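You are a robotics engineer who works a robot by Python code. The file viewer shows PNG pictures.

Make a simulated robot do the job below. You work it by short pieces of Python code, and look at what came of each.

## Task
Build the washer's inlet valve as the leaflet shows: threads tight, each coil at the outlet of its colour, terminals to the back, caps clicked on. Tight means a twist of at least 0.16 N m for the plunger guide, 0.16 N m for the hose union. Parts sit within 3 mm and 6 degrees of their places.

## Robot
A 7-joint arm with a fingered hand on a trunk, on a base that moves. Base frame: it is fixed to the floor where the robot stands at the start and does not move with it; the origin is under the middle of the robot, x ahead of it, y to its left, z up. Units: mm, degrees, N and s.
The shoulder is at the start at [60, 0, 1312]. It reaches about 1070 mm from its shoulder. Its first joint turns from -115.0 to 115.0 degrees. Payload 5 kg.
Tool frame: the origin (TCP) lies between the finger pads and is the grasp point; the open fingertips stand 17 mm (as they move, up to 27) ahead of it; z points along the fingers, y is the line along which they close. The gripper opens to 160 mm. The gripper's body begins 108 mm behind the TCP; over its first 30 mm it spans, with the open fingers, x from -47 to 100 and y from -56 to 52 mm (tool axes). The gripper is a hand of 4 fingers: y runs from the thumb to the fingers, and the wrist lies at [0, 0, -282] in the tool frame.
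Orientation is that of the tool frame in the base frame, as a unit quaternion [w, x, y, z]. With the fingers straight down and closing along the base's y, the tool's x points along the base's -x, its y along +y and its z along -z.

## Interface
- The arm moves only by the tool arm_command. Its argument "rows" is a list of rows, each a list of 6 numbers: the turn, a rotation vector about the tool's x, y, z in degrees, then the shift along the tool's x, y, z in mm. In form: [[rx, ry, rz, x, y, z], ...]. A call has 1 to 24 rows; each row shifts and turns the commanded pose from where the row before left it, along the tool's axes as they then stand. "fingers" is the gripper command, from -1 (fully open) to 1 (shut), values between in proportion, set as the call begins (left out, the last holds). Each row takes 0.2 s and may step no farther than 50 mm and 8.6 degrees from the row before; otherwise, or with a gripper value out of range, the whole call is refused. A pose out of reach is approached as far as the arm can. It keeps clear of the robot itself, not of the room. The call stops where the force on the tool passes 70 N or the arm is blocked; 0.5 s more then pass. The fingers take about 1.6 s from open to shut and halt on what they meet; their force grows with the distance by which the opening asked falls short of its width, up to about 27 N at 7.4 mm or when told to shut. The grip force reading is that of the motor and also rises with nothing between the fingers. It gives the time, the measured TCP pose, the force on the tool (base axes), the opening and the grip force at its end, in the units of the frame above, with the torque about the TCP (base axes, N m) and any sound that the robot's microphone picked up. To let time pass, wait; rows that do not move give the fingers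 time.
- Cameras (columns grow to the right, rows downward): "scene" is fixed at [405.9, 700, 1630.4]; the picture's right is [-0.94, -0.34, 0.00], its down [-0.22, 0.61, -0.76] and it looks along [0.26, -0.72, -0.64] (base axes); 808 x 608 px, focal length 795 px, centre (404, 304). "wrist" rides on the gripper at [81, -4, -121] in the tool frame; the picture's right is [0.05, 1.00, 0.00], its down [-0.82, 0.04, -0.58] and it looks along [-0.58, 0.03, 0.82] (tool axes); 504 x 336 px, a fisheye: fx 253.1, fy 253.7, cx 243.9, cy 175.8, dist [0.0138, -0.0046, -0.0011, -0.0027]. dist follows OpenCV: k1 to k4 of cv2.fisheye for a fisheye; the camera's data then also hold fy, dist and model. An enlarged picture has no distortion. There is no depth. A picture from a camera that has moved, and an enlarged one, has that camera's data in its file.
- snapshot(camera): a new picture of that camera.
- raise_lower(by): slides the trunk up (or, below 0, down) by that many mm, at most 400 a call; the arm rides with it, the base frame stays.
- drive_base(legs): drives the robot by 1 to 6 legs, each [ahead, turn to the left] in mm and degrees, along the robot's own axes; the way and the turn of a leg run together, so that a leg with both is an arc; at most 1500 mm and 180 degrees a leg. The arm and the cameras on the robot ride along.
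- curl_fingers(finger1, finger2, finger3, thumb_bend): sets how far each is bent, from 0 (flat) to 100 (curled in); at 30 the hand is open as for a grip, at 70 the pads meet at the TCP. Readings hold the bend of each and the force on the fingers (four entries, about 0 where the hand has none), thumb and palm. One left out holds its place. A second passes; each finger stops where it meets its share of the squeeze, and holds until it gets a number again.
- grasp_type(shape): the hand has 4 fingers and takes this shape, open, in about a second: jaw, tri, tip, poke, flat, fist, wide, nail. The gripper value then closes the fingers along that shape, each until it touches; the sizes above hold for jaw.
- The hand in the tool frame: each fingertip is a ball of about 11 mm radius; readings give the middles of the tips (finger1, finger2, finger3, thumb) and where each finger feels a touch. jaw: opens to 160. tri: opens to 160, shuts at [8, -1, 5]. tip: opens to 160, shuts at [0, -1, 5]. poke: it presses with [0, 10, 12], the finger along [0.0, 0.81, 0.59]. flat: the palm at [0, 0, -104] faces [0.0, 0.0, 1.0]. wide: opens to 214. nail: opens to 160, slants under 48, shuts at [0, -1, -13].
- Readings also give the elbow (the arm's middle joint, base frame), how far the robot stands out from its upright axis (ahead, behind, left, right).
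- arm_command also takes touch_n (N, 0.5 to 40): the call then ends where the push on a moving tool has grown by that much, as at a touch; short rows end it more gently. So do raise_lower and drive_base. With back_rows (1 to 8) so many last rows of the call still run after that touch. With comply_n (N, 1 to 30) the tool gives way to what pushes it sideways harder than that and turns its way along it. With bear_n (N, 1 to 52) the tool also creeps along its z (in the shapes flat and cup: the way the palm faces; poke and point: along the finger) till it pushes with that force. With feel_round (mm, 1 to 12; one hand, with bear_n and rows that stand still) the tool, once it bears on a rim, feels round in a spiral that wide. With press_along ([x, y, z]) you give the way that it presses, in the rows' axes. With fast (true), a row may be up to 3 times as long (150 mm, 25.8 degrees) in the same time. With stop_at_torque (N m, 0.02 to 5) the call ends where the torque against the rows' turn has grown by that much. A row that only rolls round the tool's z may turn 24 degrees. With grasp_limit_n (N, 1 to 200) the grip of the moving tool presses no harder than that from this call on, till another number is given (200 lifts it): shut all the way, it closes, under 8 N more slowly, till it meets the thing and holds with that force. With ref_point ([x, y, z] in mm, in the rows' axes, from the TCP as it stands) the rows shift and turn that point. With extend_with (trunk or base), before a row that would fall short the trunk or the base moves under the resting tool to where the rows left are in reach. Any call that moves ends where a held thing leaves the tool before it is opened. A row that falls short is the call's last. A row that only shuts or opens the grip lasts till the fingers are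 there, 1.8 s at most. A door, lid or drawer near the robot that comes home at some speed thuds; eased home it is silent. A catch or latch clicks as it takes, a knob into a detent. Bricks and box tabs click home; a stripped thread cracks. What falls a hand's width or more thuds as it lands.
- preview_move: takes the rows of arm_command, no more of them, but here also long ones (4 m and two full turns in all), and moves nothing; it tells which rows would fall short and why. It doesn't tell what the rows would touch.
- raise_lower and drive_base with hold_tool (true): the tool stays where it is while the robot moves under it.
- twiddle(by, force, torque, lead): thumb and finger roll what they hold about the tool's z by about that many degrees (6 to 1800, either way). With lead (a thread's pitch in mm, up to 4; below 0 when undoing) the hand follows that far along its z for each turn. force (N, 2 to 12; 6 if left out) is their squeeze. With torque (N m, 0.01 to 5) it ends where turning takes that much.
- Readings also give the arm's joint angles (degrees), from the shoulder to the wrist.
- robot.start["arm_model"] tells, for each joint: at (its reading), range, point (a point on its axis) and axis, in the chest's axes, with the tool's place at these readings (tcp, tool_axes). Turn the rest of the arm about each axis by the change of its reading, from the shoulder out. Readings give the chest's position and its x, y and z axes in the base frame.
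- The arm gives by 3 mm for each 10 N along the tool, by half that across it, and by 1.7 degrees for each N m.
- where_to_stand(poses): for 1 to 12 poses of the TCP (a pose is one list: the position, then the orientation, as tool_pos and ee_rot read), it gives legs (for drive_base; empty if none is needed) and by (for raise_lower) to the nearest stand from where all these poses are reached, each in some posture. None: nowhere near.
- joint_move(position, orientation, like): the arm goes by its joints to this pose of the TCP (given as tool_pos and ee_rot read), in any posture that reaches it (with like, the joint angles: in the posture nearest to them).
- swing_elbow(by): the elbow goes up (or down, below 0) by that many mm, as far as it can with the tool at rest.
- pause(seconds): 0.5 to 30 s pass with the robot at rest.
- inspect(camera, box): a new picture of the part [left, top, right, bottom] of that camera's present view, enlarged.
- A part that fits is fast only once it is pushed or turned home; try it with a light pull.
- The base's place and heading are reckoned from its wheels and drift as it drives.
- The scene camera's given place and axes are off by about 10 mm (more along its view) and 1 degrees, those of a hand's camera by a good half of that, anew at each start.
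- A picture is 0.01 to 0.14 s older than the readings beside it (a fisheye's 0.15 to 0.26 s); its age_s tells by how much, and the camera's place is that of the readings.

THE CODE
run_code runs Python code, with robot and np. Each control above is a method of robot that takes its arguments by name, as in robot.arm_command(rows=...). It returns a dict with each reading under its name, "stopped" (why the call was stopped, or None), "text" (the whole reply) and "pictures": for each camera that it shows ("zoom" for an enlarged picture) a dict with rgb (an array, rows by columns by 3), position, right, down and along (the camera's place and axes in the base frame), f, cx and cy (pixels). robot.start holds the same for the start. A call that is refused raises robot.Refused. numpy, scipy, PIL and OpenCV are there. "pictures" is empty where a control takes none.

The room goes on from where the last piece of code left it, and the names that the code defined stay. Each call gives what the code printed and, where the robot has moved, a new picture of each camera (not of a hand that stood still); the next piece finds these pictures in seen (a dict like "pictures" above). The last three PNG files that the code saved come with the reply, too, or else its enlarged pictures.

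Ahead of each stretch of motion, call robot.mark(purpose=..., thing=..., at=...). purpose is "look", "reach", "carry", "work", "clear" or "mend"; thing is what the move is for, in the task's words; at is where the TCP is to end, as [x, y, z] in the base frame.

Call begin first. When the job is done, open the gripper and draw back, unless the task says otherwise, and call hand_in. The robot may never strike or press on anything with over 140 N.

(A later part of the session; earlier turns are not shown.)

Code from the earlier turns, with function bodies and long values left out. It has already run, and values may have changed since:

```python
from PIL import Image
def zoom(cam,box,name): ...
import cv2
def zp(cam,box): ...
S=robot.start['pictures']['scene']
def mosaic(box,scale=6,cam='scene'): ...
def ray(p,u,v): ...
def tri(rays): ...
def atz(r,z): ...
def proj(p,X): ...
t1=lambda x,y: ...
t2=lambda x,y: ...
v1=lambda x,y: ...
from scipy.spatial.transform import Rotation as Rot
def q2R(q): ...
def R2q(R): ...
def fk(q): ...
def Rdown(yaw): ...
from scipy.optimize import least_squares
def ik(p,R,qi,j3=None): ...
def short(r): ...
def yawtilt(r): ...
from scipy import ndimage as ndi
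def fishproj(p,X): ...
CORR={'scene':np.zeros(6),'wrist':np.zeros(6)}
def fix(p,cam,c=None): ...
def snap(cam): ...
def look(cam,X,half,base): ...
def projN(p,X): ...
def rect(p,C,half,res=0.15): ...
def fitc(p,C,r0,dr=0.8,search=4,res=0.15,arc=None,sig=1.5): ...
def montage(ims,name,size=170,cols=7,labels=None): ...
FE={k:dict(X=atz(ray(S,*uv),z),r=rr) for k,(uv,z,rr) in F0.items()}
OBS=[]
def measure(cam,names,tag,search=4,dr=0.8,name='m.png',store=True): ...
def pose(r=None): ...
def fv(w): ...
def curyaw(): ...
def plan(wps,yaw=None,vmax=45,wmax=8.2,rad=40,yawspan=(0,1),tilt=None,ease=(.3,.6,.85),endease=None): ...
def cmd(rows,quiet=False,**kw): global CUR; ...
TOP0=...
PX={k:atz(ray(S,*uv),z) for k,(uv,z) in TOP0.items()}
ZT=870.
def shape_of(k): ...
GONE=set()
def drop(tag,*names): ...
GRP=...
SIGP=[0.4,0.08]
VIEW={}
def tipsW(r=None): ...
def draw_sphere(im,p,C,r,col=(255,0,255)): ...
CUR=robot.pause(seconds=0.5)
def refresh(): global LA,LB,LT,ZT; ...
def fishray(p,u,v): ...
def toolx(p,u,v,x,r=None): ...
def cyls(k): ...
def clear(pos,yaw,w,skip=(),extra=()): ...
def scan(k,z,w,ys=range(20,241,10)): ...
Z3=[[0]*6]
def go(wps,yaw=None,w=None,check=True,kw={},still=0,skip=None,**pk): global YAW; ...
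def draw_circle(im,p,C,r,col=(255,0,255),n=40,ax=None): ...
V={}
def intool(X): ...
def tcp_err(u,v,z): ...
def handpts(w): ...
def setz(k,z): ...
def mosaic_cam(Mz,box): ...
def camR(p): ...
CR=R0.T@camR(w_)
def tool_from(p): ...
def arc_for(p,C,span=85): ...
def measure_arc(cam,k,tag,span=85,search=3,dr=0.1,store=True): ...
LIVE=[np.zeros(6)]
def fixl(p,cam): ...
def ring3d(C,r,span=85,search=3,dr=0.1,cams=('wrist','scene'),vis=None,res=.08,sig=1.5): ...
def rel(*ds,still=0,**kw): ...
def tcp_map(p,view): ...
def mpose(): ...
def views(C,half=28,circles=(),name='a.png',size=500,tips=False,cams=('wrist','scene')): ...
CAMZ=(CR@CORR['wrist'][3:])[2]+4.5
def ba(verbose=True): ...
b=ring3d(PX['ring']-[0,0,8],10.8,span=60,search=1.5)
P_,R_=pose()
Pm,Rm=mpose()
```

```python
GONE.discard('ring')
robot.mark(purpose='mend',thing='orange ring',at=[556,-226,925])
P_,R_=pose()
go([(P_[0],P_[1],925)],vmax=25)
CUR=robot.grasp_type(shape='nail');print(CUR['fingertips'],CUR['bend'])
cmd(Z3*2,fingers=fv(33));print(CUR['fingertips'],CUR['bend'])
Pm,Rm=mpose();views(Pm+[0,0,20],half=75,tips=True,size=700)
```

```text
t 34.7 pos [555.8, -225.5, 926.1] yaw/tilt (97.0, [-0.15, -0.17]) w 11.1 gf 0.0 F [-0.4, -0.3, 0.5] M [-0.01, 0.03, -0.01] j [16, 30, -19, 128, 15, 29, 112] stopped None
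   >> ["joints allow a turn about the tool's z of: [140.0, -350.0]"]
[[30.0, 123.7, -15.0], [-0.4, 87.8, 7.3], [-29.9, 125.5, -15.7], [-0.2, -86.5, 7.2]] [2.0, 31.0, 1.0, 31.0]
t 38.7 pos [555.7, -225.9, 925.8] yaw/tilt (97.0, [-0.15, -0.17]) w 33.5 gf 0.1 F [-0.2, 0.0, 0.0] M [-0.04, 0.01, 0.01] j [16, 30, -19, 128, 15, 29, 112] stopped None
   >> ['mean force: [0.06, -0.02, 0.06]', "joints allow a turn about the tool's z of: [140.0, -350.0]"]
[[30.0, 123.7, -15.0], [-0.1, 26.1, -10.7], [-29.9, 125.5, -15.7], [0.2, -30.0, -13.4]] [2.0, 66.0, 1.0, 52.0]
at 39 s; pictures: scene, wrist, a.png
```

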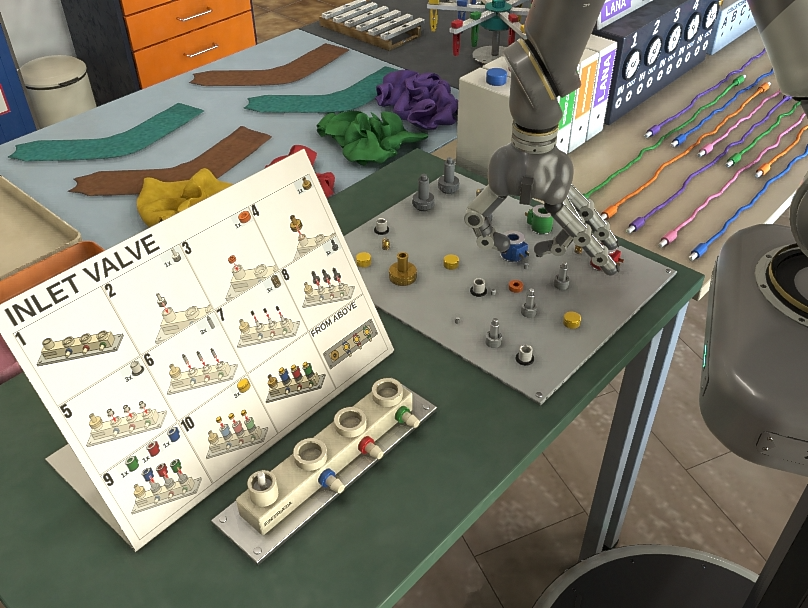

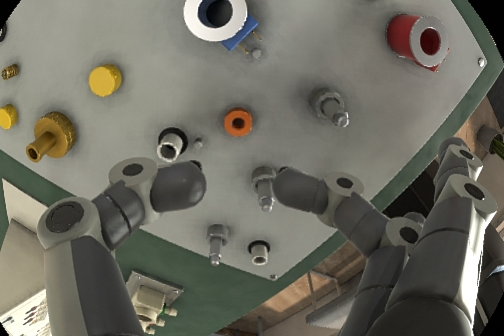

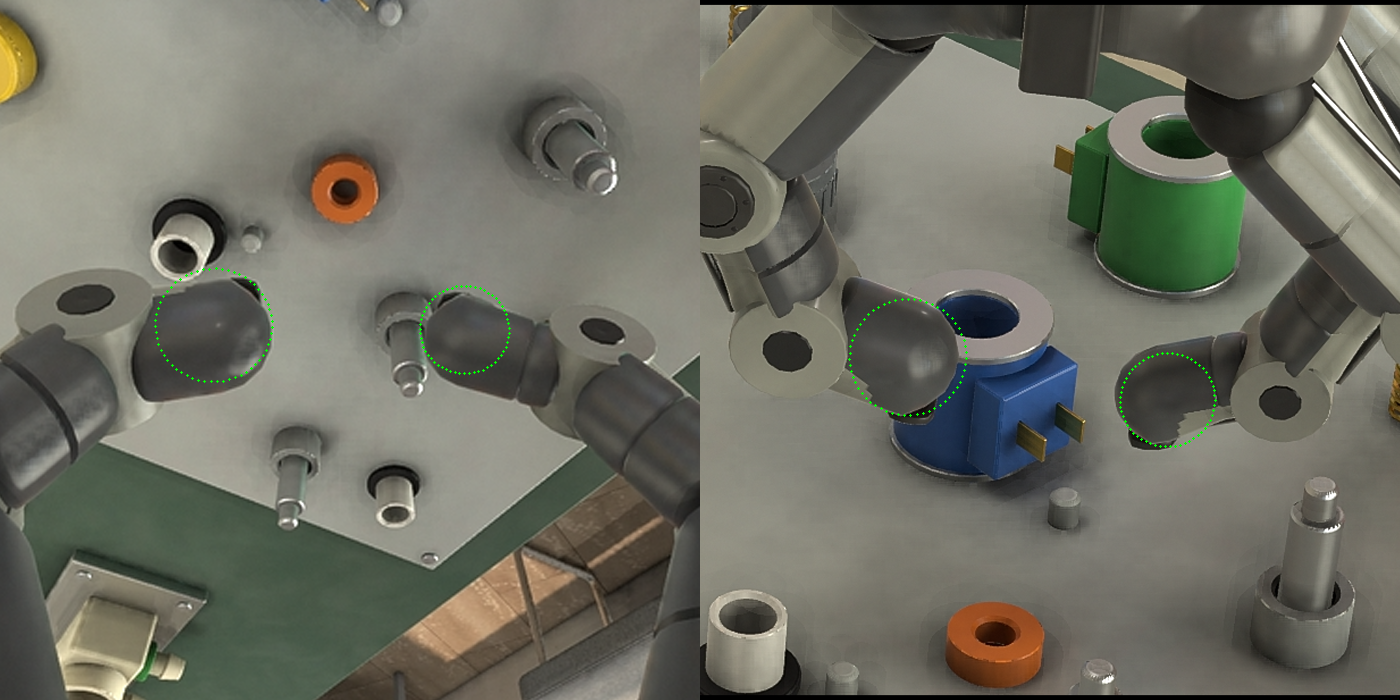

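```python
W=snap('wrist');Wc=fixl(W,'wrist')
def toolx(p,u,v,x):
    P,R=mpose();o,d=fishray(p,u,v) if p.get('model')=='fisheye' else ray(p,u,v)
    o=R.T@(o-P);d=R.T@d;return o+d*(x-o[0])/d[0]
for nm,u,v,x in(('f2 dip',344,183,11),('f2 pip',409,236,12),('th ip',132,169,13),('th mp',66,217,14),('f1 dip',463,153,41)):
    print(nm,toolx(Wc,u,v,x).round(1))
print('nails',toolx(V['wrist'],258,283,0).round(1),toolx(V['wrist'],440,300,0).round(1),toolx(V['scene'],232,415,0).round(1),toolx(V['scene'],431,443,0).round(1))
for i,uv in enumerate([(518,444),(319,600),(104,772)]): TOP0['peg%d'%i]=(t2(*uv),877)
TOP0.pop('filter',None);refresh()
_shape0=shape_of
def shape_of(k): return [(3.5,7)] if k.startswith('peg') else _shape0(k)
SHAPE=['nail'];_hand0=handpts
def handpts(w):
    if SHAPE[0]!='nail': return _hand0(w)
    P=[]
    def chain(x,js):
        for a,b in zip(js[:-1],js[1:]):
            for t in np.linspace(0,1,8): v=np.array(a)*(1-t)+np.array(b)*t;P.append([x,v[0],v[1],v[2]])
    for x in(30,-30): chain(x,[(124.5,-15,10.5),(109,-38,13),(83,-71,14),(45,-115,15)])
    chain(0,[(10+w/2,-10.7,10.5),(38+w/2,-19,12.5),(55+.4*w,-58,14),(45,-115,15)])
    chain(0,[(-13-w/2,-13.4,12.5),(-41-w/2,-16,14),(-65-.3*w,-57,16),(-45,-115,17)])
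    for y in(-15,0,15): P.append([85,y,-125,22])
    for y in(-35,0,35):
        for x in(-30,0,30): P.append([x,y,-130,26])
    return np.array(P)
o=measure('wrist',['red','capA','diaA','diaC','ring','union'],'w9',search=4,dr=0.3,store=False)
scan('ring',ZT+0.5,31,range(0,300,5))
print({k:v.round(0).tolist() for k,v in PX.items()})
```

```text
f2 dip [ 11.   49.4 -24.4]
f2 pip [ 12.   67.8 -60.9]
th ip [ 13.  -52.4 -23.2]
th mp [ 14.  -68.6 -59.9]
f1 dip [ 41.  103.1 -38.7]
nails [  0.  -23.2   5.4] [ 0.  21.9  1.3] [  0.  -23.7   1. ] [ 0.  19.5  1.9]
w9 {'red': ([-2.2, 0.2], np.float64(9.71), 4.3), 'capA': ([-1.7, 0.1], np.float64(11.92), 3.0), 'diaA': ([-1.6, 0.1], np.float64(6.44), 4.5), 'diaC': ([-1.6, -0.0], np.float64(6.36), 3.9), 'ring': ([0.6, -1.0], np.float64(10.8), 2.8), 'union': ([-1.8, 0.1], np.float64(8.76), 3.0)}
ring 0:-12blue 5:-14blue 10:-14blue 15:-15blue 20:-13blue 25:-13plB 30:-13plB 35:-13plB 40:-10plB 45:-6plB 50:-3plB 55:1plB 60:6plB 65:7capC 70:2capC 75:0capC 80:2capC 85:6capC 90:4diaA 95:-1diaA 100:-6diaA 105:-11diaA 110:-14diaA 115:-14diaA 120:-14diaA 125:-12diaA 130:-7diaA 135:-4peg1 140:-3peg1 145:-6red 150:-4red 155:2red 160:1spB 165:-2spB 170:0blue 175:-4blue 180:-7blue 185:-8blue 190:-8blue 195:-9blue 200:-12plB 205:-14plB 210:-15plB 215:-14plB 220:-12plB 225:-9plB 230:-5plB 235:-1plB 240:-5capA 245:-7capA 250:-4capA 255:4capA 260:5capA 265:-3capA 270:-7capA 275:-6capA 280:-4diaA 285:-9diaA 290:-14plA 295:-15plA
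{'filter': [636.0, -317.0, 896.0], 'g1': [735.0, -453.0, 921.0], 'g2': [760.0, -387.0, 921.0], 'g3': [655.0, -376.0, 921.0], 'plA': [495.0, -255.0, 900.0], 'plB': [528.0, -177.0, 900.0], 'plC': [560.0, -98.0, 900.0], 'spA': [780.0, -258.0, 872.0], 'spB': [486.0, -349.0, 872.0], 'spC': [678.0, -448.0, 872.0], 'red': [445.0, -327.0, 892.0], 'blue': [584.0, -305.0, 892.0], 'green': [555.0, -393.0, 892.0], 'capA': [668.0, -249.0, 869.0], 'capB': [799.0, -209.0, 869.0], 'capC': [464.0, -175.0, 869.0], 'diaA': [609.0, -199.0, 876.0], 'diaB': [804.0, -300.0, 876.0], 'diaC': [511.0, -80.0, 876.0], 'ring': [556.0, -225.0, 864.0], 'union': [729.0, -194.0, 899.0], 'inlet': [729.0, 259.0, 915.0], 'sb': [703.0, 195.0, 903.0], 'sr': [678.0, 135.0, 903.0], 'sg': [653.0, 75.0, 903.0], 'peg0': [555.0, -282.0, 863.0], 'peg1': [588.0, -203.0, 863.0], 'peg2': [620.0, -123.0, 863.0]}
at 39 s; pictures: m.png
```

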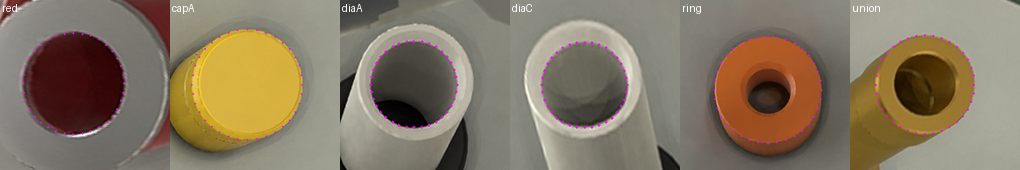

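```python
def handpts(w):
    if SHAPE[0]!='nail': return _hand0(w)
    P=[]
    def chain(x,js):
        for a,b in zip(js[:-1],js[1:]):
            for t in np.linspace(0,1,8): v=np.array(a)*(1-t)+np.array(b)*t;P.append([x,v[0],v[1],v[2]])
    for x in(30,-30): chain(x,[(124.5,-15,10.5),(107,-38,13),(83,-71,14),(45,-115,15)])
    chain(0,[(10+w/2,-10.7,10.5),(35+w/2,-23,12.5),(55+.4*w,-60,14),(45,-115,15)])
    chain(0,[(-13-w/2,-13.4,12.5),(-38-w/2,-22,14),(-60-.3*w,-59,16),(-45,-115,17)])
    for y in(-15,0,15): P.append([85,y,-125,22])
    for y in(-35,0,35):
        for x in(-30,0,30): P.append([x,y,-130,26])
    return np.array(P)
def live(names=None,search=5,verbose=True,maxd=260):
    """places the hand camera in the map from the circles it sees"""
    base=snap('wrist');cp=fix(base,'wrist');obs=[]
    for k in (names or FE):
        f=FE[k]
        if k in GONE or np.linalg.norm((f['X']-cp['position'])[:2])>maxd: continue
        uv=fishproj(cp,f['X'])
        if not(14<uv[0]<490 and 12<uv[1]<300): continue
        p=look('wrist',f['X'],f['r']+search+4,base);pc=fix(p,'wrist')
        c,rr,sc,vis=fitc(pc,f['X'],f['r'],.2,search)
        if sc>=f.get('min',2.2): obs.append((k,p,proj(pc,c),sc,c-f['X']))
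    if not obs: LIVE[0]=np.zeros(6);print('live: nothing seen');return
    def res(v,det=False):
        r=[];q=fix(obs[0][1],'wrist',CORR['wrist']+v)
        for k,p,uv,sc,_ in obs:
            qq=dict(q,f=p['f'],cx=p['cx'],cy=p['cy']);o,d=ray(qq,*uv);w=FE[k]['X']-o;e=w-d*(w@d)
            r.append(e/(1 if det else (0.15+np.linalg.norm(w)*.0004)/max(-d[2],.3)))
        if det: return {o[0]:round(float(np.linalg.norm(e)),1) for o,e in zip(obs,r)}
        return np.r_[np.concatenate(r),v[:3]/np.radians(.1),v[3:]/1.2]
    v=np.zeros(6);v[3:]=-camR(base).T@np.median([o[4] for o in obs],axis=0)
    v=least_squares(res,v,loss='cauchy',x_scale=[.002]*3+[1]*3).x
    LIVE[0]=v;Pm=mpose()[0]
    if verbose: print('live',v[3:].round(1),res(v,True),'tcp',Pm.round(1),'minus reading',(Pm-pose()[0]).round(1))
FE.pop('filter',None)
live(['red','capA','diaA','diaC','union'])
FE['ring']['X']=ring3d(FE['ring']['X']+[2,-1,0],10.8,span=180,search=2);OBS[:]=[o for o in OBS if o['name']!='ring'];refresh()
scan('ring',ZT+1.5,31,range(55,100,2))
```

```text
live [-1.6 -0.5 -0.2] {'red': 0.2, 'capA': 0.0, 'diaA': 0.1, 'diaC': 0.1, 'union': 0.1} tcp [ 555.4 -224.5  924.8] minus reading [-0.3  1.4 -1. ]
ring [ 558.51 -225.78  864.14] miss 0.01 [([558.52, -225.76, 864.11], 10.78, 2.6), ([558.52, -225.82, 864.11], 10.76, 2.2)]
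ring 55:3capC 57:5capC 59:7plB 61:8plB 63:9capC 65:6capC 67:4capC 69:1capC 71:0capC 73:-1capC 75:-2capC 77:-1capC 79:0capC 81:1capC 83:3capC 85:5capC 87:8capC 89:6diaA 91:4diaA 93:2diaA 95:0diaA 97:-1diaA 99:-3diaA
at 39 s; pictures: 336_zoom.png, 339_zoom.png, 341_zoom.png
```

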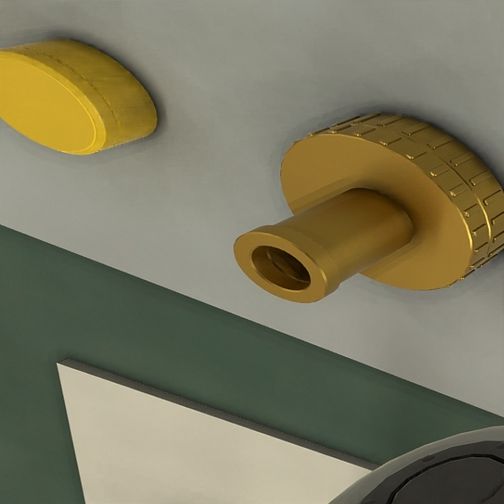

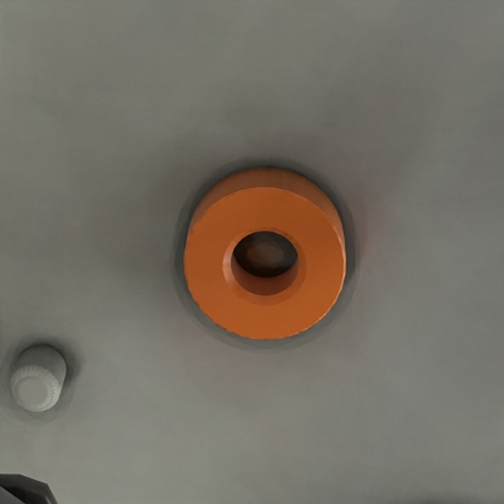

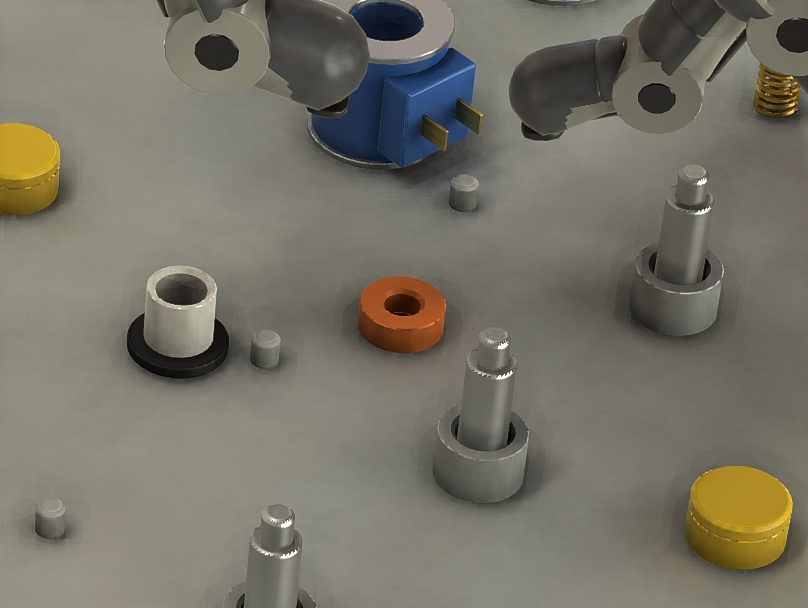

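```python
def blank(): Image.new('RGB',(8,8)).save('n.png')
def mgo(wps,yaw=None,w=None,skip=None,**pk):
    """way points in the map"""
    Pm=mpose()[0];off=Pm-pose()[0]
    if skip is not None:
        pk2={a:b for a,b in pk.items() if a not in('kw','still','check')}
        rows,y1,path=plan([np.array(q,float)-off for q in wps],yaw,**pk2)
        ww=CUR['gripper_width'] if w is None else max(w,CUR['gripper_width'])
        c=min(clear(p+off,y,ww if i<4 or w is None else w,skip,EXTRA())+(i,) for i,(p,y) in enumerate(path));print('clearance',c,'of',len(rows))
        if c[0]<2: raise RuntimeError('clearance')
    r=go([np.array(q,float)-off for q in wps],yaw,w,**pk);LIVE[0]=np.zeros(6);return r
BUILT={}
def EXTRA():
    L=[]
    for k,rr in(('inlet',15.4),('sb',18.8),('sr',18.8),('sg',18.8)):
        L.append((k,FE[k]['X'][:2],rr,FE[k]['X'][2]))
        for r2,h in BUILT.get(k,[]): L.append((k+'+',FE[k]['X'][:2],r2,FE[k]['X'][2]+h))
    return L
BUILT['inlet']=[(4,12)]
def tcp_for(X,yaw,z,off=(0,-1.2)):
    return np.r_[np.array(X[:2])-(Rdown(yaw)@np.r_[off,0])[:2],z]
T=tcp_for(PX['ring'],87,ZT+6,(0,-1.3))
robot.mark(purpose='reach',thing='orange ring',at=T.tolist())
mgo([T+[0,0,40],T],yaw=87,yawspan=(0,.35),vmax=20,still=3,skip=('ring',),rad=15)
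live(['red','blue','capA','diaC','union','ring']);Pm,Rm=mpose();print('ring in tool',Rm.T@(PX['ring']-Pm))
views(PX['ring'],half=36,tips=True,circles=[(PX['ring'],10.8)],size=500)
```

```text
clearance (8, 'diaA', 5) of 6
t 40.6 pos [557.3, -226.5, 861.8] yaw/tilt (87.1, [0.25, 0.07]) w 33.3 gf 0.1 F [0.0, -0.2, 0.2] M [-0.01, -0.01, 0.01] j [20, 39, -15, 126, 27, 21, 116] stopped None
   >> ['mean force: [0.24, -0.2, -0.01]', "joints allow a turn about the tool's z of: [100.0, -360.0]"]
live [-1.2  0.8  0.5] {'red': 0.2, 'blue': 0.0, 'capA': 0.1, 'ring': 0.1} tcp [ 558.2 -224.8  862.6] minus reading [0.9 1.7 0.8]
ring in tool [ 0.97268592 -0.4063294  -1.53564487]
at 41 s; pictures: scene, wrist, a.png
```

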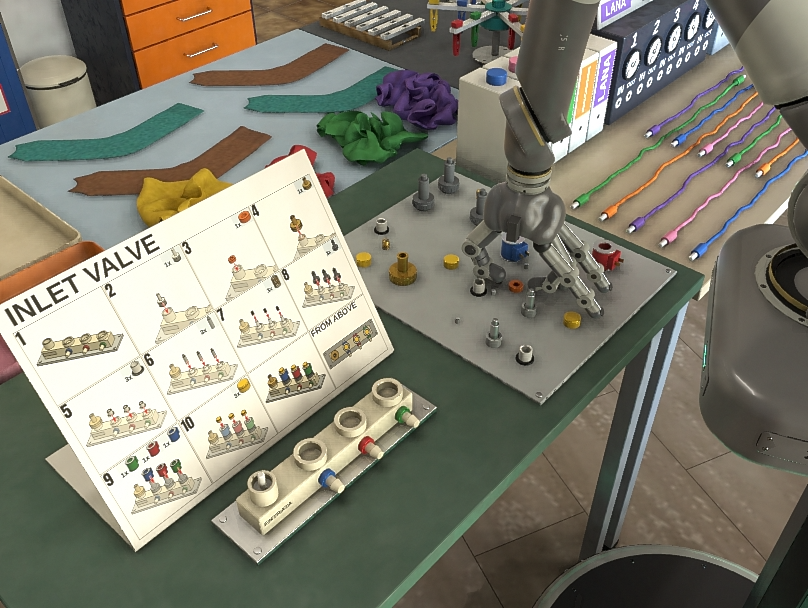

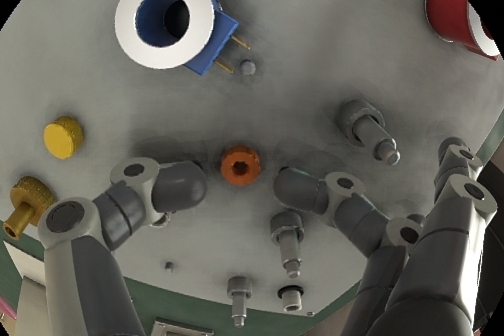

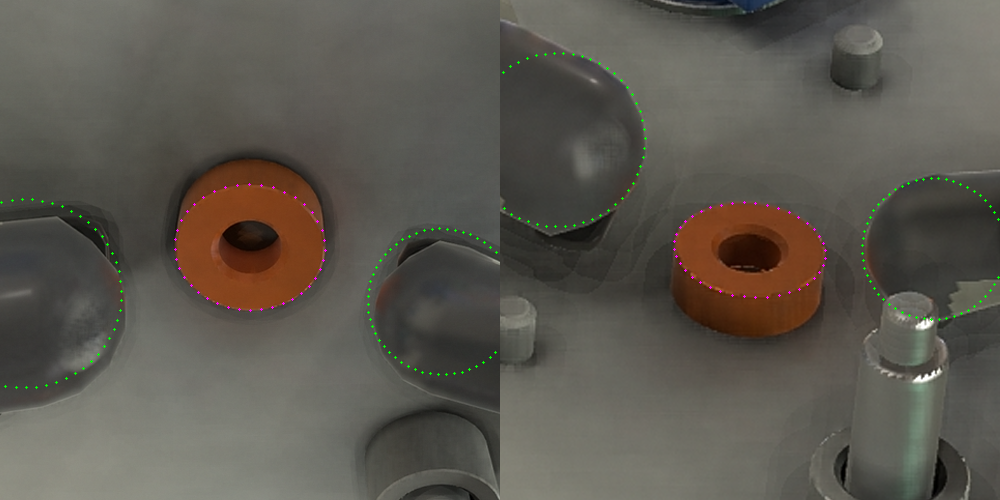

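```python
cmd([[0,0,0,1.2,0.5,3]]+Z3*5,bear_n=3)
cmd(Z3*2,fingers=1,grasp_limit_n=5,bear_n=3)
print(CUR['fingertips'],CUR['finger forces'])
views(PX['ring'],half=30,tips=False,circles=[(PX['ring'],10.8)],size=500)
```

```text
t 42.0 pos [556.4, -227.9, 855.0] yaw/tilt (87.1, [0.25, 0.07]) w 33.4 gf 0.0 F [-0.7, -0.1, 0.8] M [0.01, 0.05, 0.01] j [20, 40, -14, 126, 28, 20, 115] stopped None
   >> ['mean force: [-0.07, 0.0, 0.03]', 'touch: [-, [0.9, 21.2, -1.3], -, -]', "joints allow a turn about the tool's z of: [100.0, -360.0]"]
t 43.5 pos [555.8, -226.9, 855.4] yaw/tilt (87.1, [-0.32, 0.17]) w 15.8 gf 5.4 F [-3.2, -0.2, 4.7] M [0.05, 0.42, 0.05] j [20, 40, -15, 126, 27, 21, 116] stopped None
   >> ['mean force: [-0.29, -0.22, 3.27]', 'touch: [[29.7, 117.9, -0.3], [0.1, 8.8, -9.3], [-30.1, 118.7, -1.1], [-1.7, -12.9, -10.0]]', "joints allow a turn about the tool's z of: [100.0, -360.0]"]
[[30.0, 118.7, -10.8], [1.0, 15.9, -11.8], [-29.8, 117.6, -9.4], [0.2, -22.3, -13.1]] [1.9, 3.5, 1.9, 0.1, 3.5, 0.0]
at 44 s; pictures: scene, wrist, a.png
```

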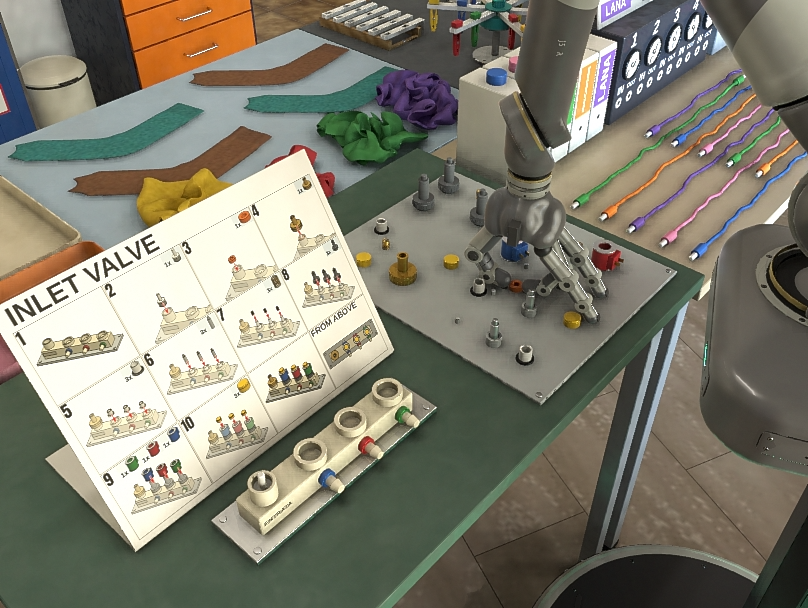

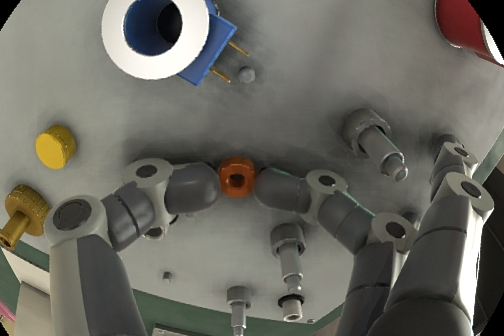

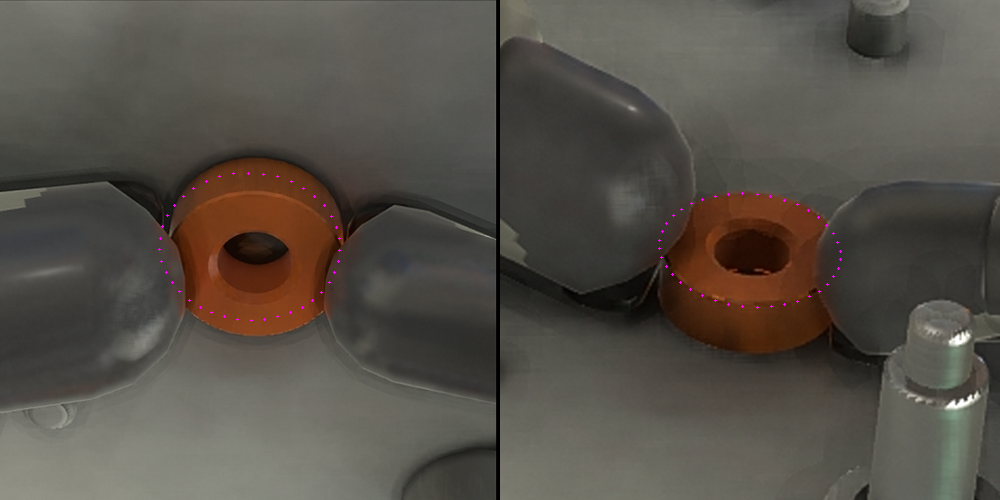

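```python
robot.mark(purpose='carry',thing='orange ring',at=[729,257,920]);GONE.add('ring')
cmd([[0,0,0,0,0,-z] for z in(4,8,8,8,12,14,10)]+Z3)
print(CUR['fingertips'],CUR['finger forces'])
Pm,Rm=mpose();views(Pm+[0,0,5],half=30)
```

```text
t 45.3 pos [555.8, -227.5, 919.0] yaw/tilt (87.1, [0.25, 0.07]) w 13.1 gf 5.1 F [0.3, 0.3, 0.2] M [-0.01, 0.0, 0.0] j [14, 32, -22, 128, 21, 29, 117] stopped None
   >> ['touch: [-, [1.9, 8.5, -4.3], -, [-1.2, -13.2, -3.1]]', "joints allow a turn about the tool's z of: [110.0, -360.0]"]
[[29.5, 100.5, 2.4], [-0.1, 14.6, -12.4], [-29.9, 102.3, 1.0], [-0.4, -21.7, -14.8]] [0.0, 3.2, 0.0, 0.1, 3.8, 0.0]
at 45 s; pictures: scene, wrist, a.png
```

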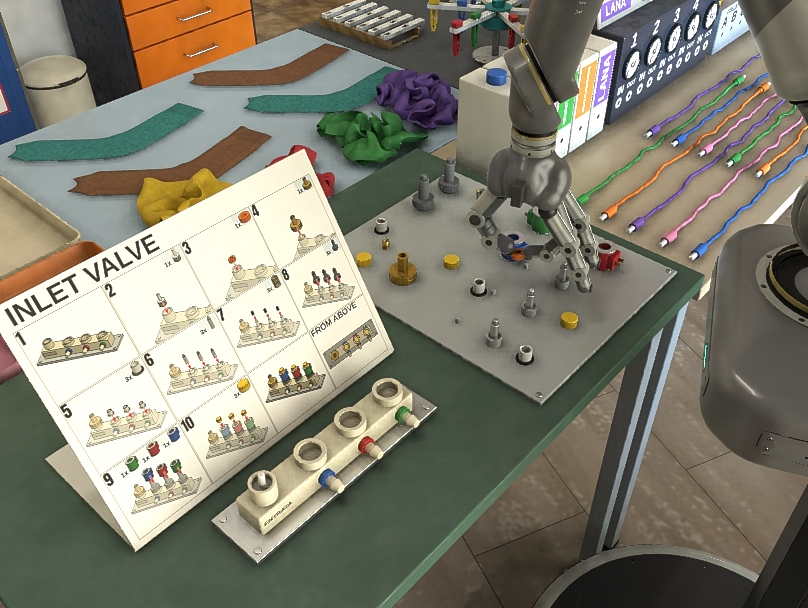

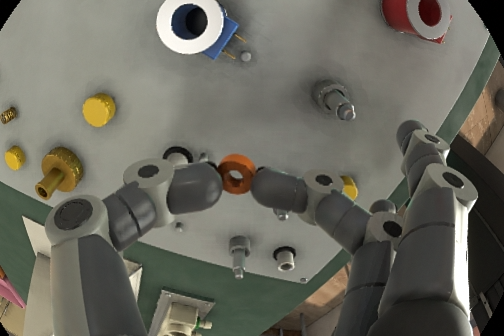

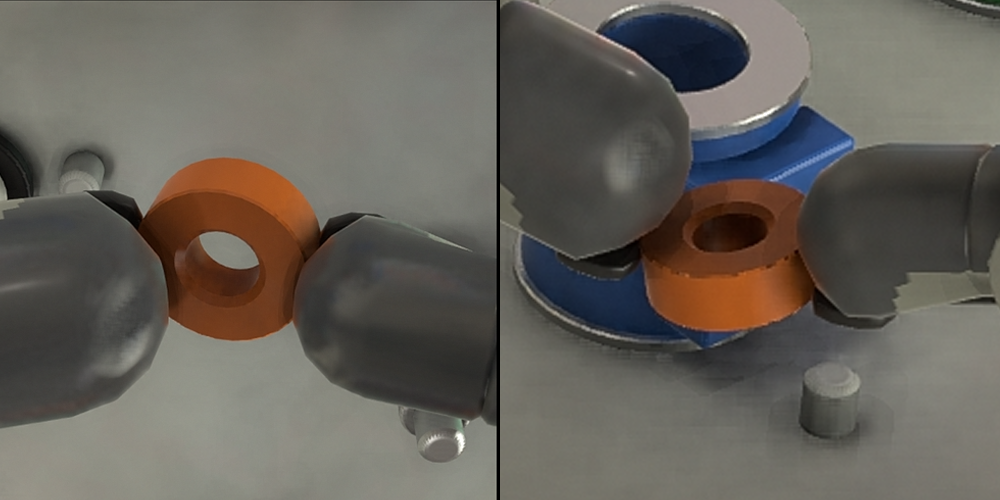

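```python
from scipy.optimize import minimize
MODEL={'ring':dict(seg=[(0.4,7.7,10.8)],top=[(8,5.6)])}
def frame(ax):
    ax=ax/np.linalg.norm(ax);a=np.cross([0,1.,0],ax);a/=np.linalg.norm(a);return np.stack([a,np.cross(ax,a),ax],1)
def samples(m,o,Rm_,cam,fing):
    """model edge points and tangents (part frame) that this camera sees"""
    c=Rm_.T@(cam-o);P=[];T=[]
    def circ(z,r):
        n=max(int(2*np.pi*r/1.0),16);a=np.linspace(0,2*np.pi,n,endpoint=False)
        P.append(np.c_[r*np.cos(a),r*np.sin(a),z+0*a]);T.append(np.c_[-np.sin(a),np.cos(a),0*a])
    for s in m['seg']:
        z0,z1,r=s[:3];fl=s[3] if len(s)>3 else 'bts'
        if 'b' in fl: circ(z0,r)
        if 't' in fl: circ(z1,r)
        if 's' in fl:
            a0=np.arctan2(c[1],c[0]);da=np.arccos(min(r/np.hypot(*c[:2]),1));z=np.arange(z0+.5,z1,1.)
            for a in(a0-da,a0+da): P.append(np.c_[r*np.cos(a)+0*z,r*np.sin(a)+0*z,z]);T.append(np.tile([0,0,1.],(len(z),1)))
    for z,r in m.get('top',[]): circ(z,r)
    P=np.vstack(P);T=np.vstack(T);D=c-P;D/=np.linalg.norm(D,axis=1)[:,None]
    t=np.r_[np.arange(.8,10,.5),np.arange(10,70,1.5)];Q=P[:,None]+D[:,None]*t[None,:,None];rr=np.hypot(Q[...,0],Q[...,1]);vis=np.ones(len(P),bool)
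    for s in m['seg']: vis&=~((rr<s[2]-.25)&(Q[...,2]>s[0]+.1)&(Q[...,2]<s[1]-.1)).any(1)
    Pw=P@Rm_.T+o;Dw=D@Rm_.T
    for f in fing:
        v=f[:3]-Pw;al=np.maximum((v*Dw).sum(1),0);vis&=np.linalg.norm(v-Dw*al[:,None],axis=1)>f[3]
    return P[vis],T[vis]
def fitpart(kind,o0,ax0=(0,0,1),dp=3,dt=.15,cams=('wrist','scene'),hide=(),name='a.png',tries=2500,sig=1.6,show=True,zsd=None,hand=True):
    m=MODEL[kind];Pm,Rm=mpose();H=handpts(max(CUR['gripper_width'],0));fing=np.c_[H[:,:3]@Rm.T+Pm,H[:,3]]
    if not hand: fing=fing[:0]
    if len(hide): fing=np.vstack([fing,np.array(hide)])
    G={}
    for cam in cams:
        f=np.sqrt(V[cam]['rgb'].astype(np.float32)+4)*10
        G[cam]=[[np.stack([ndi.gaussian_filter(f[...,k],s,order=od) for k in range(3)],-1)*s for od in((0,1),(1,0))] for s in(sig*2.5,sig)]
    ax0=np.array(ax0,float);ax0=ax0/ax0[2];hm=np.mean([m['seg'][0][0],max(s[1] for s in m['seg'])])
    def unpack(x):
        R=frame(np.array([x[3],x[4],1.]));return x[:3]-R[:,2]*hm,R
    x=np.r_[np.array(o0,float)+ax0/np.linalg.norm(ax0)*hm,ax0[:2]];xi=x.copy()
    def score(x,SM,lv):
        o,R=unpack(x);tot=0
        for cam in cams:
            P,T=SM[cam];p=V[cam]
            if not len(P): continue
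            Pw=P@R.T+o;u,v=projN(p,Pw);u2,v2=projN(p,Pw+T@R.T*.1);nx,ny=v2-v,u-u2;L=np.hypot(nx,ny)+1e-9
            uu=(u-.5).astype(np.float32)[None];vv=(v-.5).astype(np.float32)[None]
            g=cv2.remap(G[cam][lv][0],uu,vv,cv2.INTER_LINEAR)[0]*(nx/L)[:,None]+cv2.remap(G[cam][lv][1],uu,vv,cv2.INTER_LINEAR)[0]*(ny/L)[:,None]
            tot+=np.sqrt(np.linalg.norm(g,axis=1)).sum()
        return -tot+(0 if zsd is None else ((o[2]-o0[2])/zsd)**2*3)
    rng=np.random.default_rng(0);sd=np.array([dp,dp,dp if zsd is None else zsd,dt,dt])
    mk=lambda x:{cam:samples(m,*unpack(x),V[cam]['position'],fing) for cam in cams}
    SM=mk(x);C=x+rng.uniform(-1,1,(tries,5))*sd;sc=np.array([score(c,SM,0) for c in C]);best=[]
    nm=lambda x,lv,k:minimize(score,x,args=(SM,lv),method='Nelder-Mead',options=dict(initial_simplex=np.vstack([x,x+np.diag([1,1,1,.04,.04])*k]),xatol=.005,fatol=.02,maxfev=400))
    for i in np.argsort(sc)[:6]: s=nm(nm(C[i],0,.7).x,1,.3);best.append((s.fun,s.x))
    x=min(best,key=lambda b:b[0])[1];SM=mk(x);s=nm(x,1,.3);x=s.x;o,R=unpack(x)
    ims=[]
    for cam in cams:
        im=V[cam]['rgb'].copy();u,v=projN(V[cam],SM[cam][0]@R.T+o)
        for a,b in zip(u,v): cv2.circle(im,(int(a),int(b)),1,(255,0,255),-1)
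        ims.append(im)
    if show: Image.fromarray(np.hstack(ims)).save(name)
    ot=Rm.T@(o-Pm);at=Rm.T@R[:,2]
    print(kind,'foot',o.round(2),'lean deg',np.degrees(R[:2,2]).round(1),'| in tool',ot.round(1),'axis',at.round(3),'score',round(-s.fun/sum(len(SM[c][0]) for c in cams),2),[len(SM[c][0]) for c in cams])
    return o,R[:,2],ot,at
live(['blue','capA','union','diaC']);Pm,Rm=mpose();views(Pm+[0,0,5],half=30)
HELD=fitpart('ring',Pm+Rm@[0,-2,0],dt=.25)
```

```text
live [-0.3 -4.   3.9] {'blue': 0.0, 'capA': 0.1} tcp [ 557.1 -226.1  912.7] minus reading [ 1.3  1.4 -6.3]
ring foot [ 559.7  -227.42  915.7 ] lean deg [12.4 -0.9] | in tool [ 1.1 -2.7 -3. ] axis [ 0.001 -0.223 -0.975] score 3.21 [0, 101]
at 45 s; pictures: a.png
```

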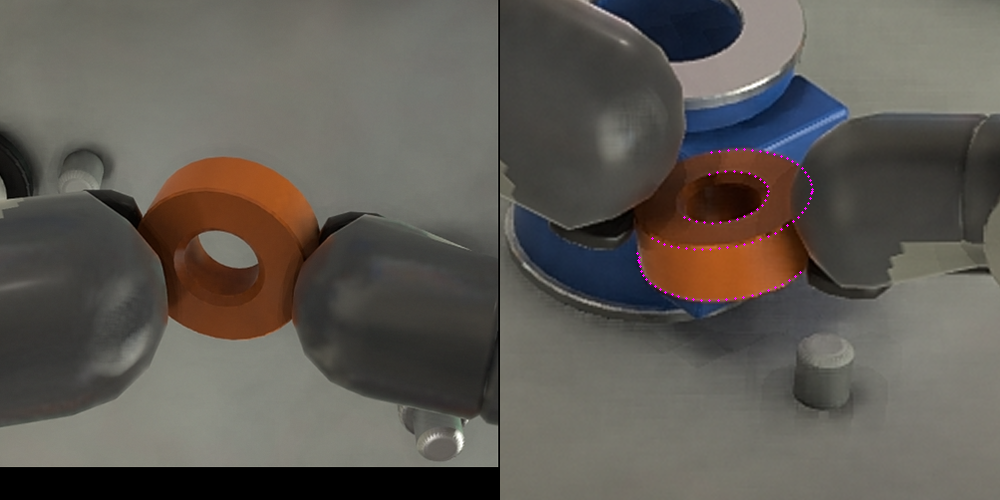

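```python
_handall=handpts
def fingpts(w):
    H=handpts(w);return H[H[:,3]<20]
import types
src_fit=fitpart
def fitpart(*a,**k):
    global handpts
    keep=handpts
    try:
        handpts=lambda w:(lambda H:H[H[:,3]<20])(keep(w))
        return src_fit(*a,**k)
    finally: handpts=keep
LIVE[0]=np.zeros(6);Pm,Rm=mpose();views(Pm+[0,0,5],half=30)
HELD=fitpart('ring',Pm+Rm@[0,-2,-2],ax0=Rm@[0,-.2,-1],dt=.15,cams=('wrist',),zsd=1.5)
```

```text
ring foot [ 558.49 -224.77  918.74] lean deg [14.3  1.2] | in tool [-0.5 -1.7 -0.5] axis [-0.037 -0.253 -0.967] score 3.44 [100]
at 45 s; pictures: a.png
```

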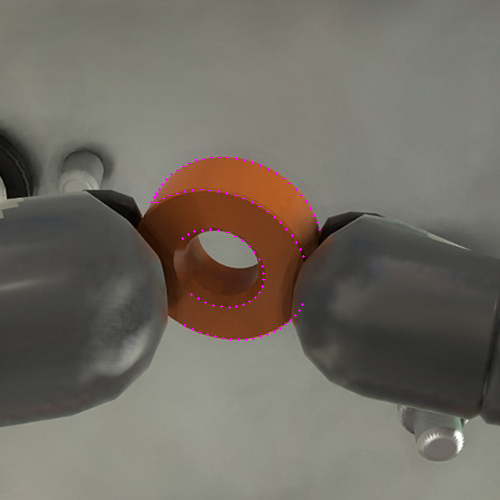

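```python
def aim(foot,yaw,ot,at=None):
    """TCP and tilt that put the held part's foot at foot with its axis upright"""
    R=Rdown(yaw);tilt=np.zeros(3)
    if at is not None:
        a=R@np.array(at,float);a/=np.linalg.norm(a);v=np.cross(a,[0,0,1.]);s=np.linalg.norm(v)
        tilt=v/max(s,1e-9)*np.arcsin(s);R=Rot.from_rotvec(tilt).as_matrix()@R
    return np.array(foot,float)-R@np.array(ot,float),np.degrees(tilt),R
E_=FE['sb']['X']-FE['sg']['X'];E_/=np.linalg.norm(E_);N_=np.array([E_[1],-E_[0],0])
o,d=ray(fix(S,'scene'),*v1(845,777));BARB=o+d*((FE['sb']['X']-o)@E_)/(d@E_);print('barb tip',BARB)
I=FE['inlet']['X'].copy()
T,tilt,R=aim([I[0],I[1]-.3,933],100,[-.2,-1.9,-1],[-.025,-.24,-.97])
print(T,tilt,[(T+R@[x,98,4]-[0,0,12]).round(0) for x in(30,-30)])
robot.mark(purpose='carry',thing='orange ring',at=(T-[0,0,13]).tolist())
mgo([(560,-215,975),(610,-10,985),T+[0,0,40],T],yaw=100,tilt=tilt,rad=[50,150,30],still=3)
print(CUR['fingertips'],CUR['finger forces'])
live(['sb','sr','sg']);Pm,Rm=mpose();views([I[0],I[1],928],half=30)
HELD=fitpart('ring',Pm+Rm@[-.2,-1.9,-1],dt=.1)
```

```text
barb tip [658.05309331 213.27110478 874.08869648]
[727.59569144 258.56262362 931.56837353] [  3.83804224 -13.43184576   0.        ] [array([640., 213., 891.]), array([629., 272., 893.])]
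t 49.2 pos [728.8, 257.5, 930.2] yaw/tilt (100.1, [13.37, 3.95]) w 13.0 gf 4.7 F [0.4, 0.3, -0.1] M [-0.01, 0.01, -0.01] j [-53, 42, -31, 110, 38, 28, 154] stopped None
   >> ['mean force: [0.39, 0.23, -0.41]', 'touch: [-, [1.5, 7.5, -3.9], -, [0.2, -13.7, -2.0]]', "joints allow a turn about the tool's z of: [50.0, -360.0]"]
[[30.3, 99.9, 2.0], [-0.1, 14.6, -12.4], [-29.9, 102.3, 1.0], [-0.4, -21.7, -14.8]] [0.1, 3.1, 0.0, 0.0, 3.4, 0.1]
live [ 1.3  0.2 -0.1] {'sb': 0.0} tcp [726.1 260.2 929.8] minus reading [-2.7  2.7 -0.4]
ring foot [727.66 261.04 930.84] lean deg [ 3.7 -2.6] | in tool [-0.6 -1.8 -0.5] axis [ 0.03  -0.297 -0.954] score 2.88 [106, 109]
at 49 s; pictures: scene, wrist, a.png
```

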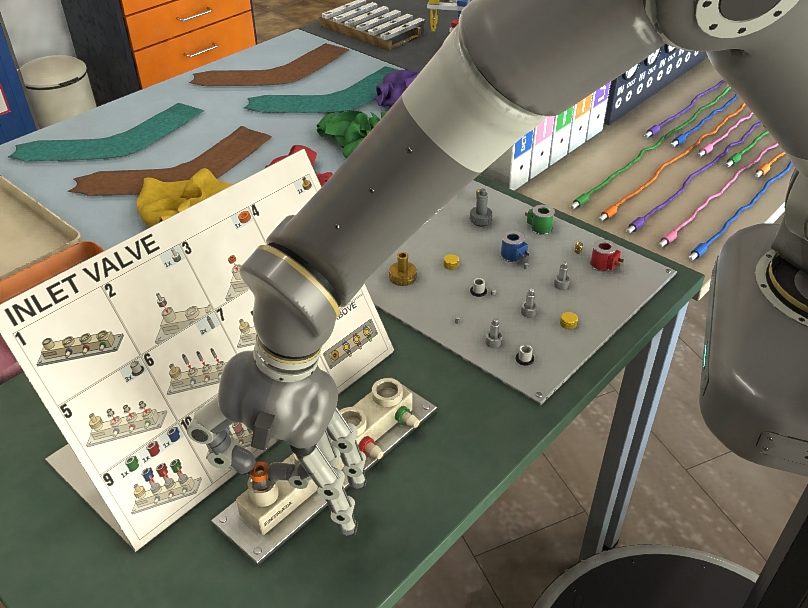

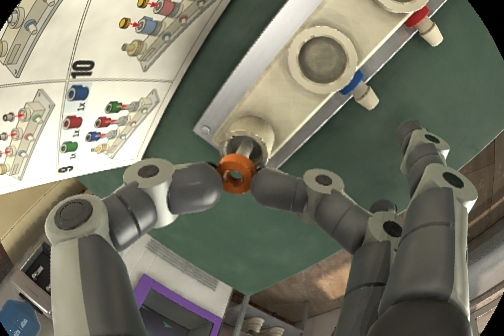

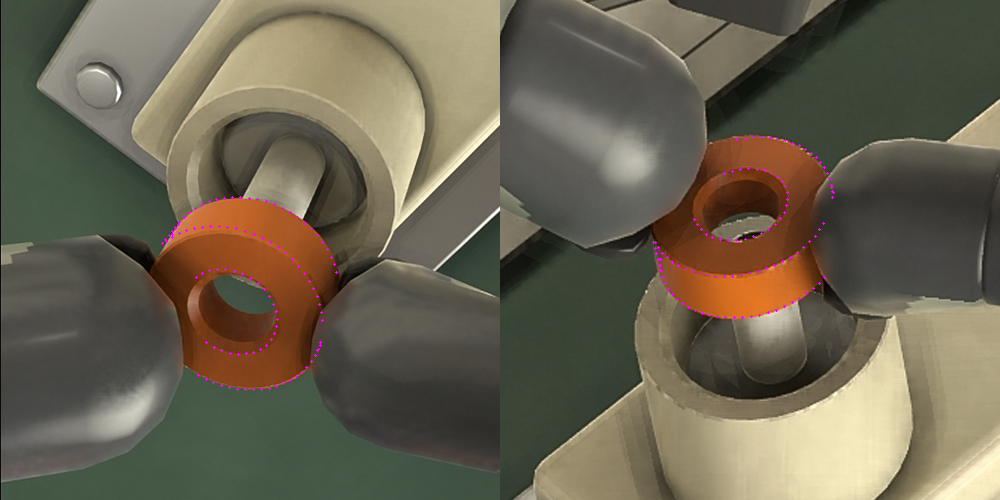

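```python
def live(names=None,search=5,verbose=True,maxd=260,arcs=()):
    base=snap('wrist');cp=fix(base,'wrist');obs=[]
    for k in list(names or FE)+list(arcs):
        f=FE[k]
        if k in GONE or np.linalg.norm((f['X']-cp['position'])[:2])>maxd: continue
        uv=fishproj(cp,f['X'])
        if not(14<uv[0]<490 and 12<uv[1]<300): continue
        p=look('wrist',f['X'],f['r']+search+4,base);pc=fix(p,'wrist')
        c,rr,sc,vis=fitc(pc,f['X'],f['r'],.15,search if k not in arcs else 3,arc=arc_for(pc,f['X'],95) if k in arcs else None)
        if sc>=f.get('min',2.2 if k not in arcs else 1.7): obs.append((k,p,proj(pc,c),sc,c-f['X']))
    if not obs: LIVE[0]=np.zeros(6);print('live: nothing seen');return
    def res(v,det=False):
        r=[];q=fix(obs[0][1],'wrist',CORR['wrist']+v)
        for k,p,uv,sc,_ in obs:
            qq=dict(q,f=p['f'],cx=p['cx'],cy=p['cy']);o,d=ray(qq,*uv);w=FE[k]['X']-o;e=w-d*(w@d)
            r.append(e/(1 if det else (0.15+np.linalg.norm(w)*.0004)/max(-d[2],.3)))
        if det: return {o[0]:round(float(np.linalg.norm(e)),1) for o,e in zip(obs,r)}
        return np.r_[np.concatenate(r),v[:3]/np.radians(.1),v[3:]/1.2]
    v=np.zeros(6);v[3:]=-camR(base).T@np.median([o[4] for o in obs],axis=0)
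    v=least_squares(res,v,loss='cauchy',x_scale=[.002]*3+[1]*3).x
    LIVE[0]=v;Pm=mpose()[0]
    if verbose: print('live',v[3:].round(1),res(v,True),'tcp',Pm.round(1),'minus reading',(Pm-pose()[0]).round(1))
live(['sb'],arcs=['inlet']);Pm,Rm=mpose();views([I[0],I[1],928],half=30,circles=[(I,15.35),(I+[0,-.3,11.3],3.75),(I+[0,-.3,-5],3.75)],name='b.png')
HELD=fitpart('ring',HELD[0],dt=.08)
fitpart('ring',HELD[0],dt=.08,cams=('scene',),zsd=.3,show=False);fitpart('ring',HELD[0],dt=.08,cams=('wrist',),zsd=.3,show=False)
```

```text
live [ 1.2  0.4 -0.3] {'sb': 0.0, 'inlet': 0.0} tcp [726.2 260.2 930.1] minus reading [-2.6  2.7 -0.1]
ring foot [727.68 261.08 930.95] lean deg [ 3.5 -2.3] | in tool [-0.6 -1.8 -0.4] axis [ 0.025 -0.295 -0.955] score 2.92 [104, 109]
ring foot [727.99 261.2  930.99] lean deg [ 1.9 -3.1] | in tool [-0.7 -2.1 -0.4] axis [ 0.034 -0.266 -0.963] score 3.13 [108]
ring foot [727.66 260.73 931.02] lean deg [0.9 0.9] | in tool [-0.3 -1.7 -0.5] axis [-0.039 -0.262 -0.964] score 3.16 [100]
at 49 s; pictures: b.png, a.png
```

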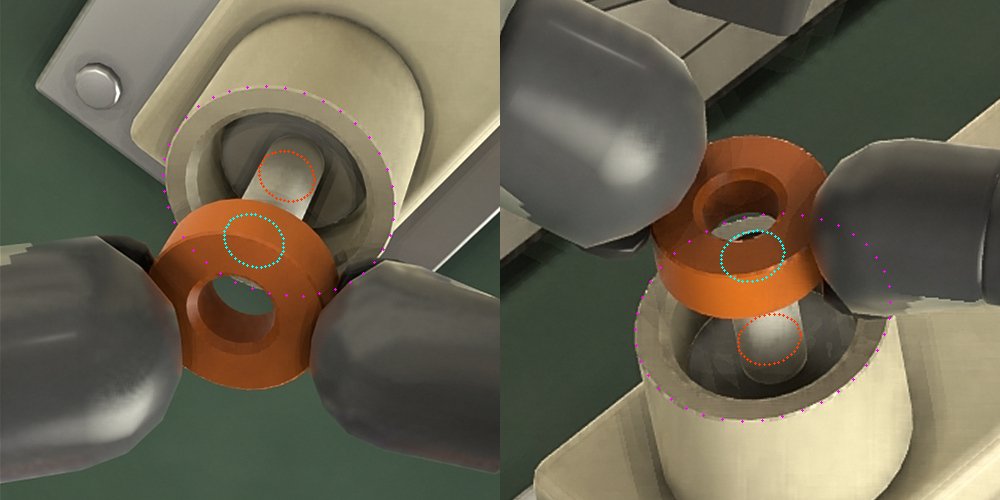

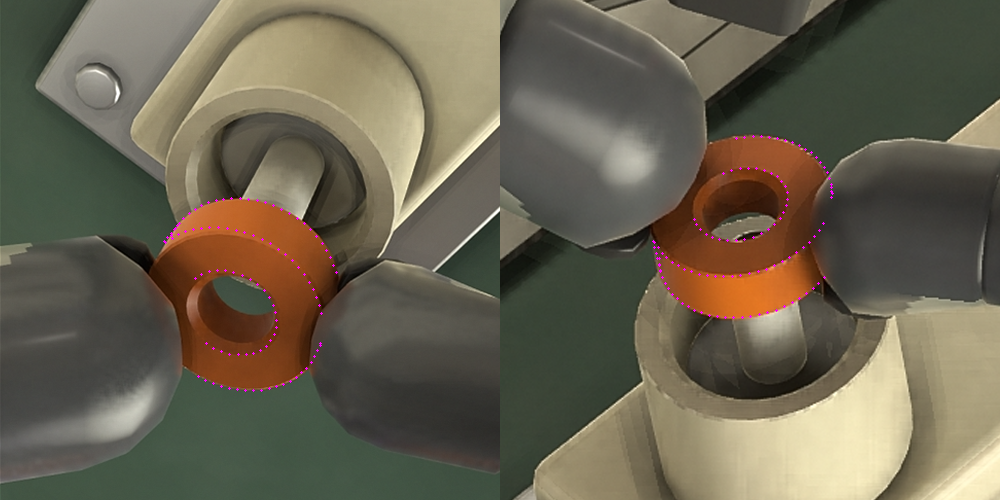

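```python
rel((1.3,-2.0,-1.5),(0,0,-1.5),(0,0,-2),(0,0,-2.5),(0,0,-2.5),(0,0,-2),touch_n=2,still=3)
print(CUR['fingertips'],CUR['finger forces'])
live(['sb'],arcs=['inlet']);views([I[0],I[1],922],half=30)
HELD=fitpart('ring',[I[0],I[1],919.5],dt=.08)
```

```text
t 51.2 pos [728.9, 254.5, 920.0] yaw/tilt (100.1, [13.3, 3.86]) w 12.7 gf 4.5 F [0.0, 1.0, -0.4] M [0.0, -0.02, 0.01] j [-52, 43, -30, 110, 39, 27, 153] stopped None
   >> ['mean force: [-0.12, 0.41, -0.08]', 'touch: [-, [1.4, 8.0, -3.8], -, [-0.3, -13.5, -2.5]]', "joints allow a turn about the tool's z of: [50.0, -360.0]"]
[[30.3, 99.9, 2.0], [-0.1, 14.6, -12.4], [-30.1, 99.1, 2.2], [-0.4, -21.7, -14.8]] [0.1, 4.2, 0.1, 0.1, 4.6, 0.0]
live [-0.6  1.   0.8] {'sb': 0.1, 'inlet': 0.1} tcp [728.4 257.  920.1] minus reading [-0.5  2.5  0.1]
ring foot [729.91 257.78 921.01] lean deg [-1.1 -2.2] | in tool [-0.5 -1.8 -0.5] axis [ 0.007 -0.218 -0.976] score 3.03 [99, 101]
at 51 s; pictures: scene, wrist, a.png
```

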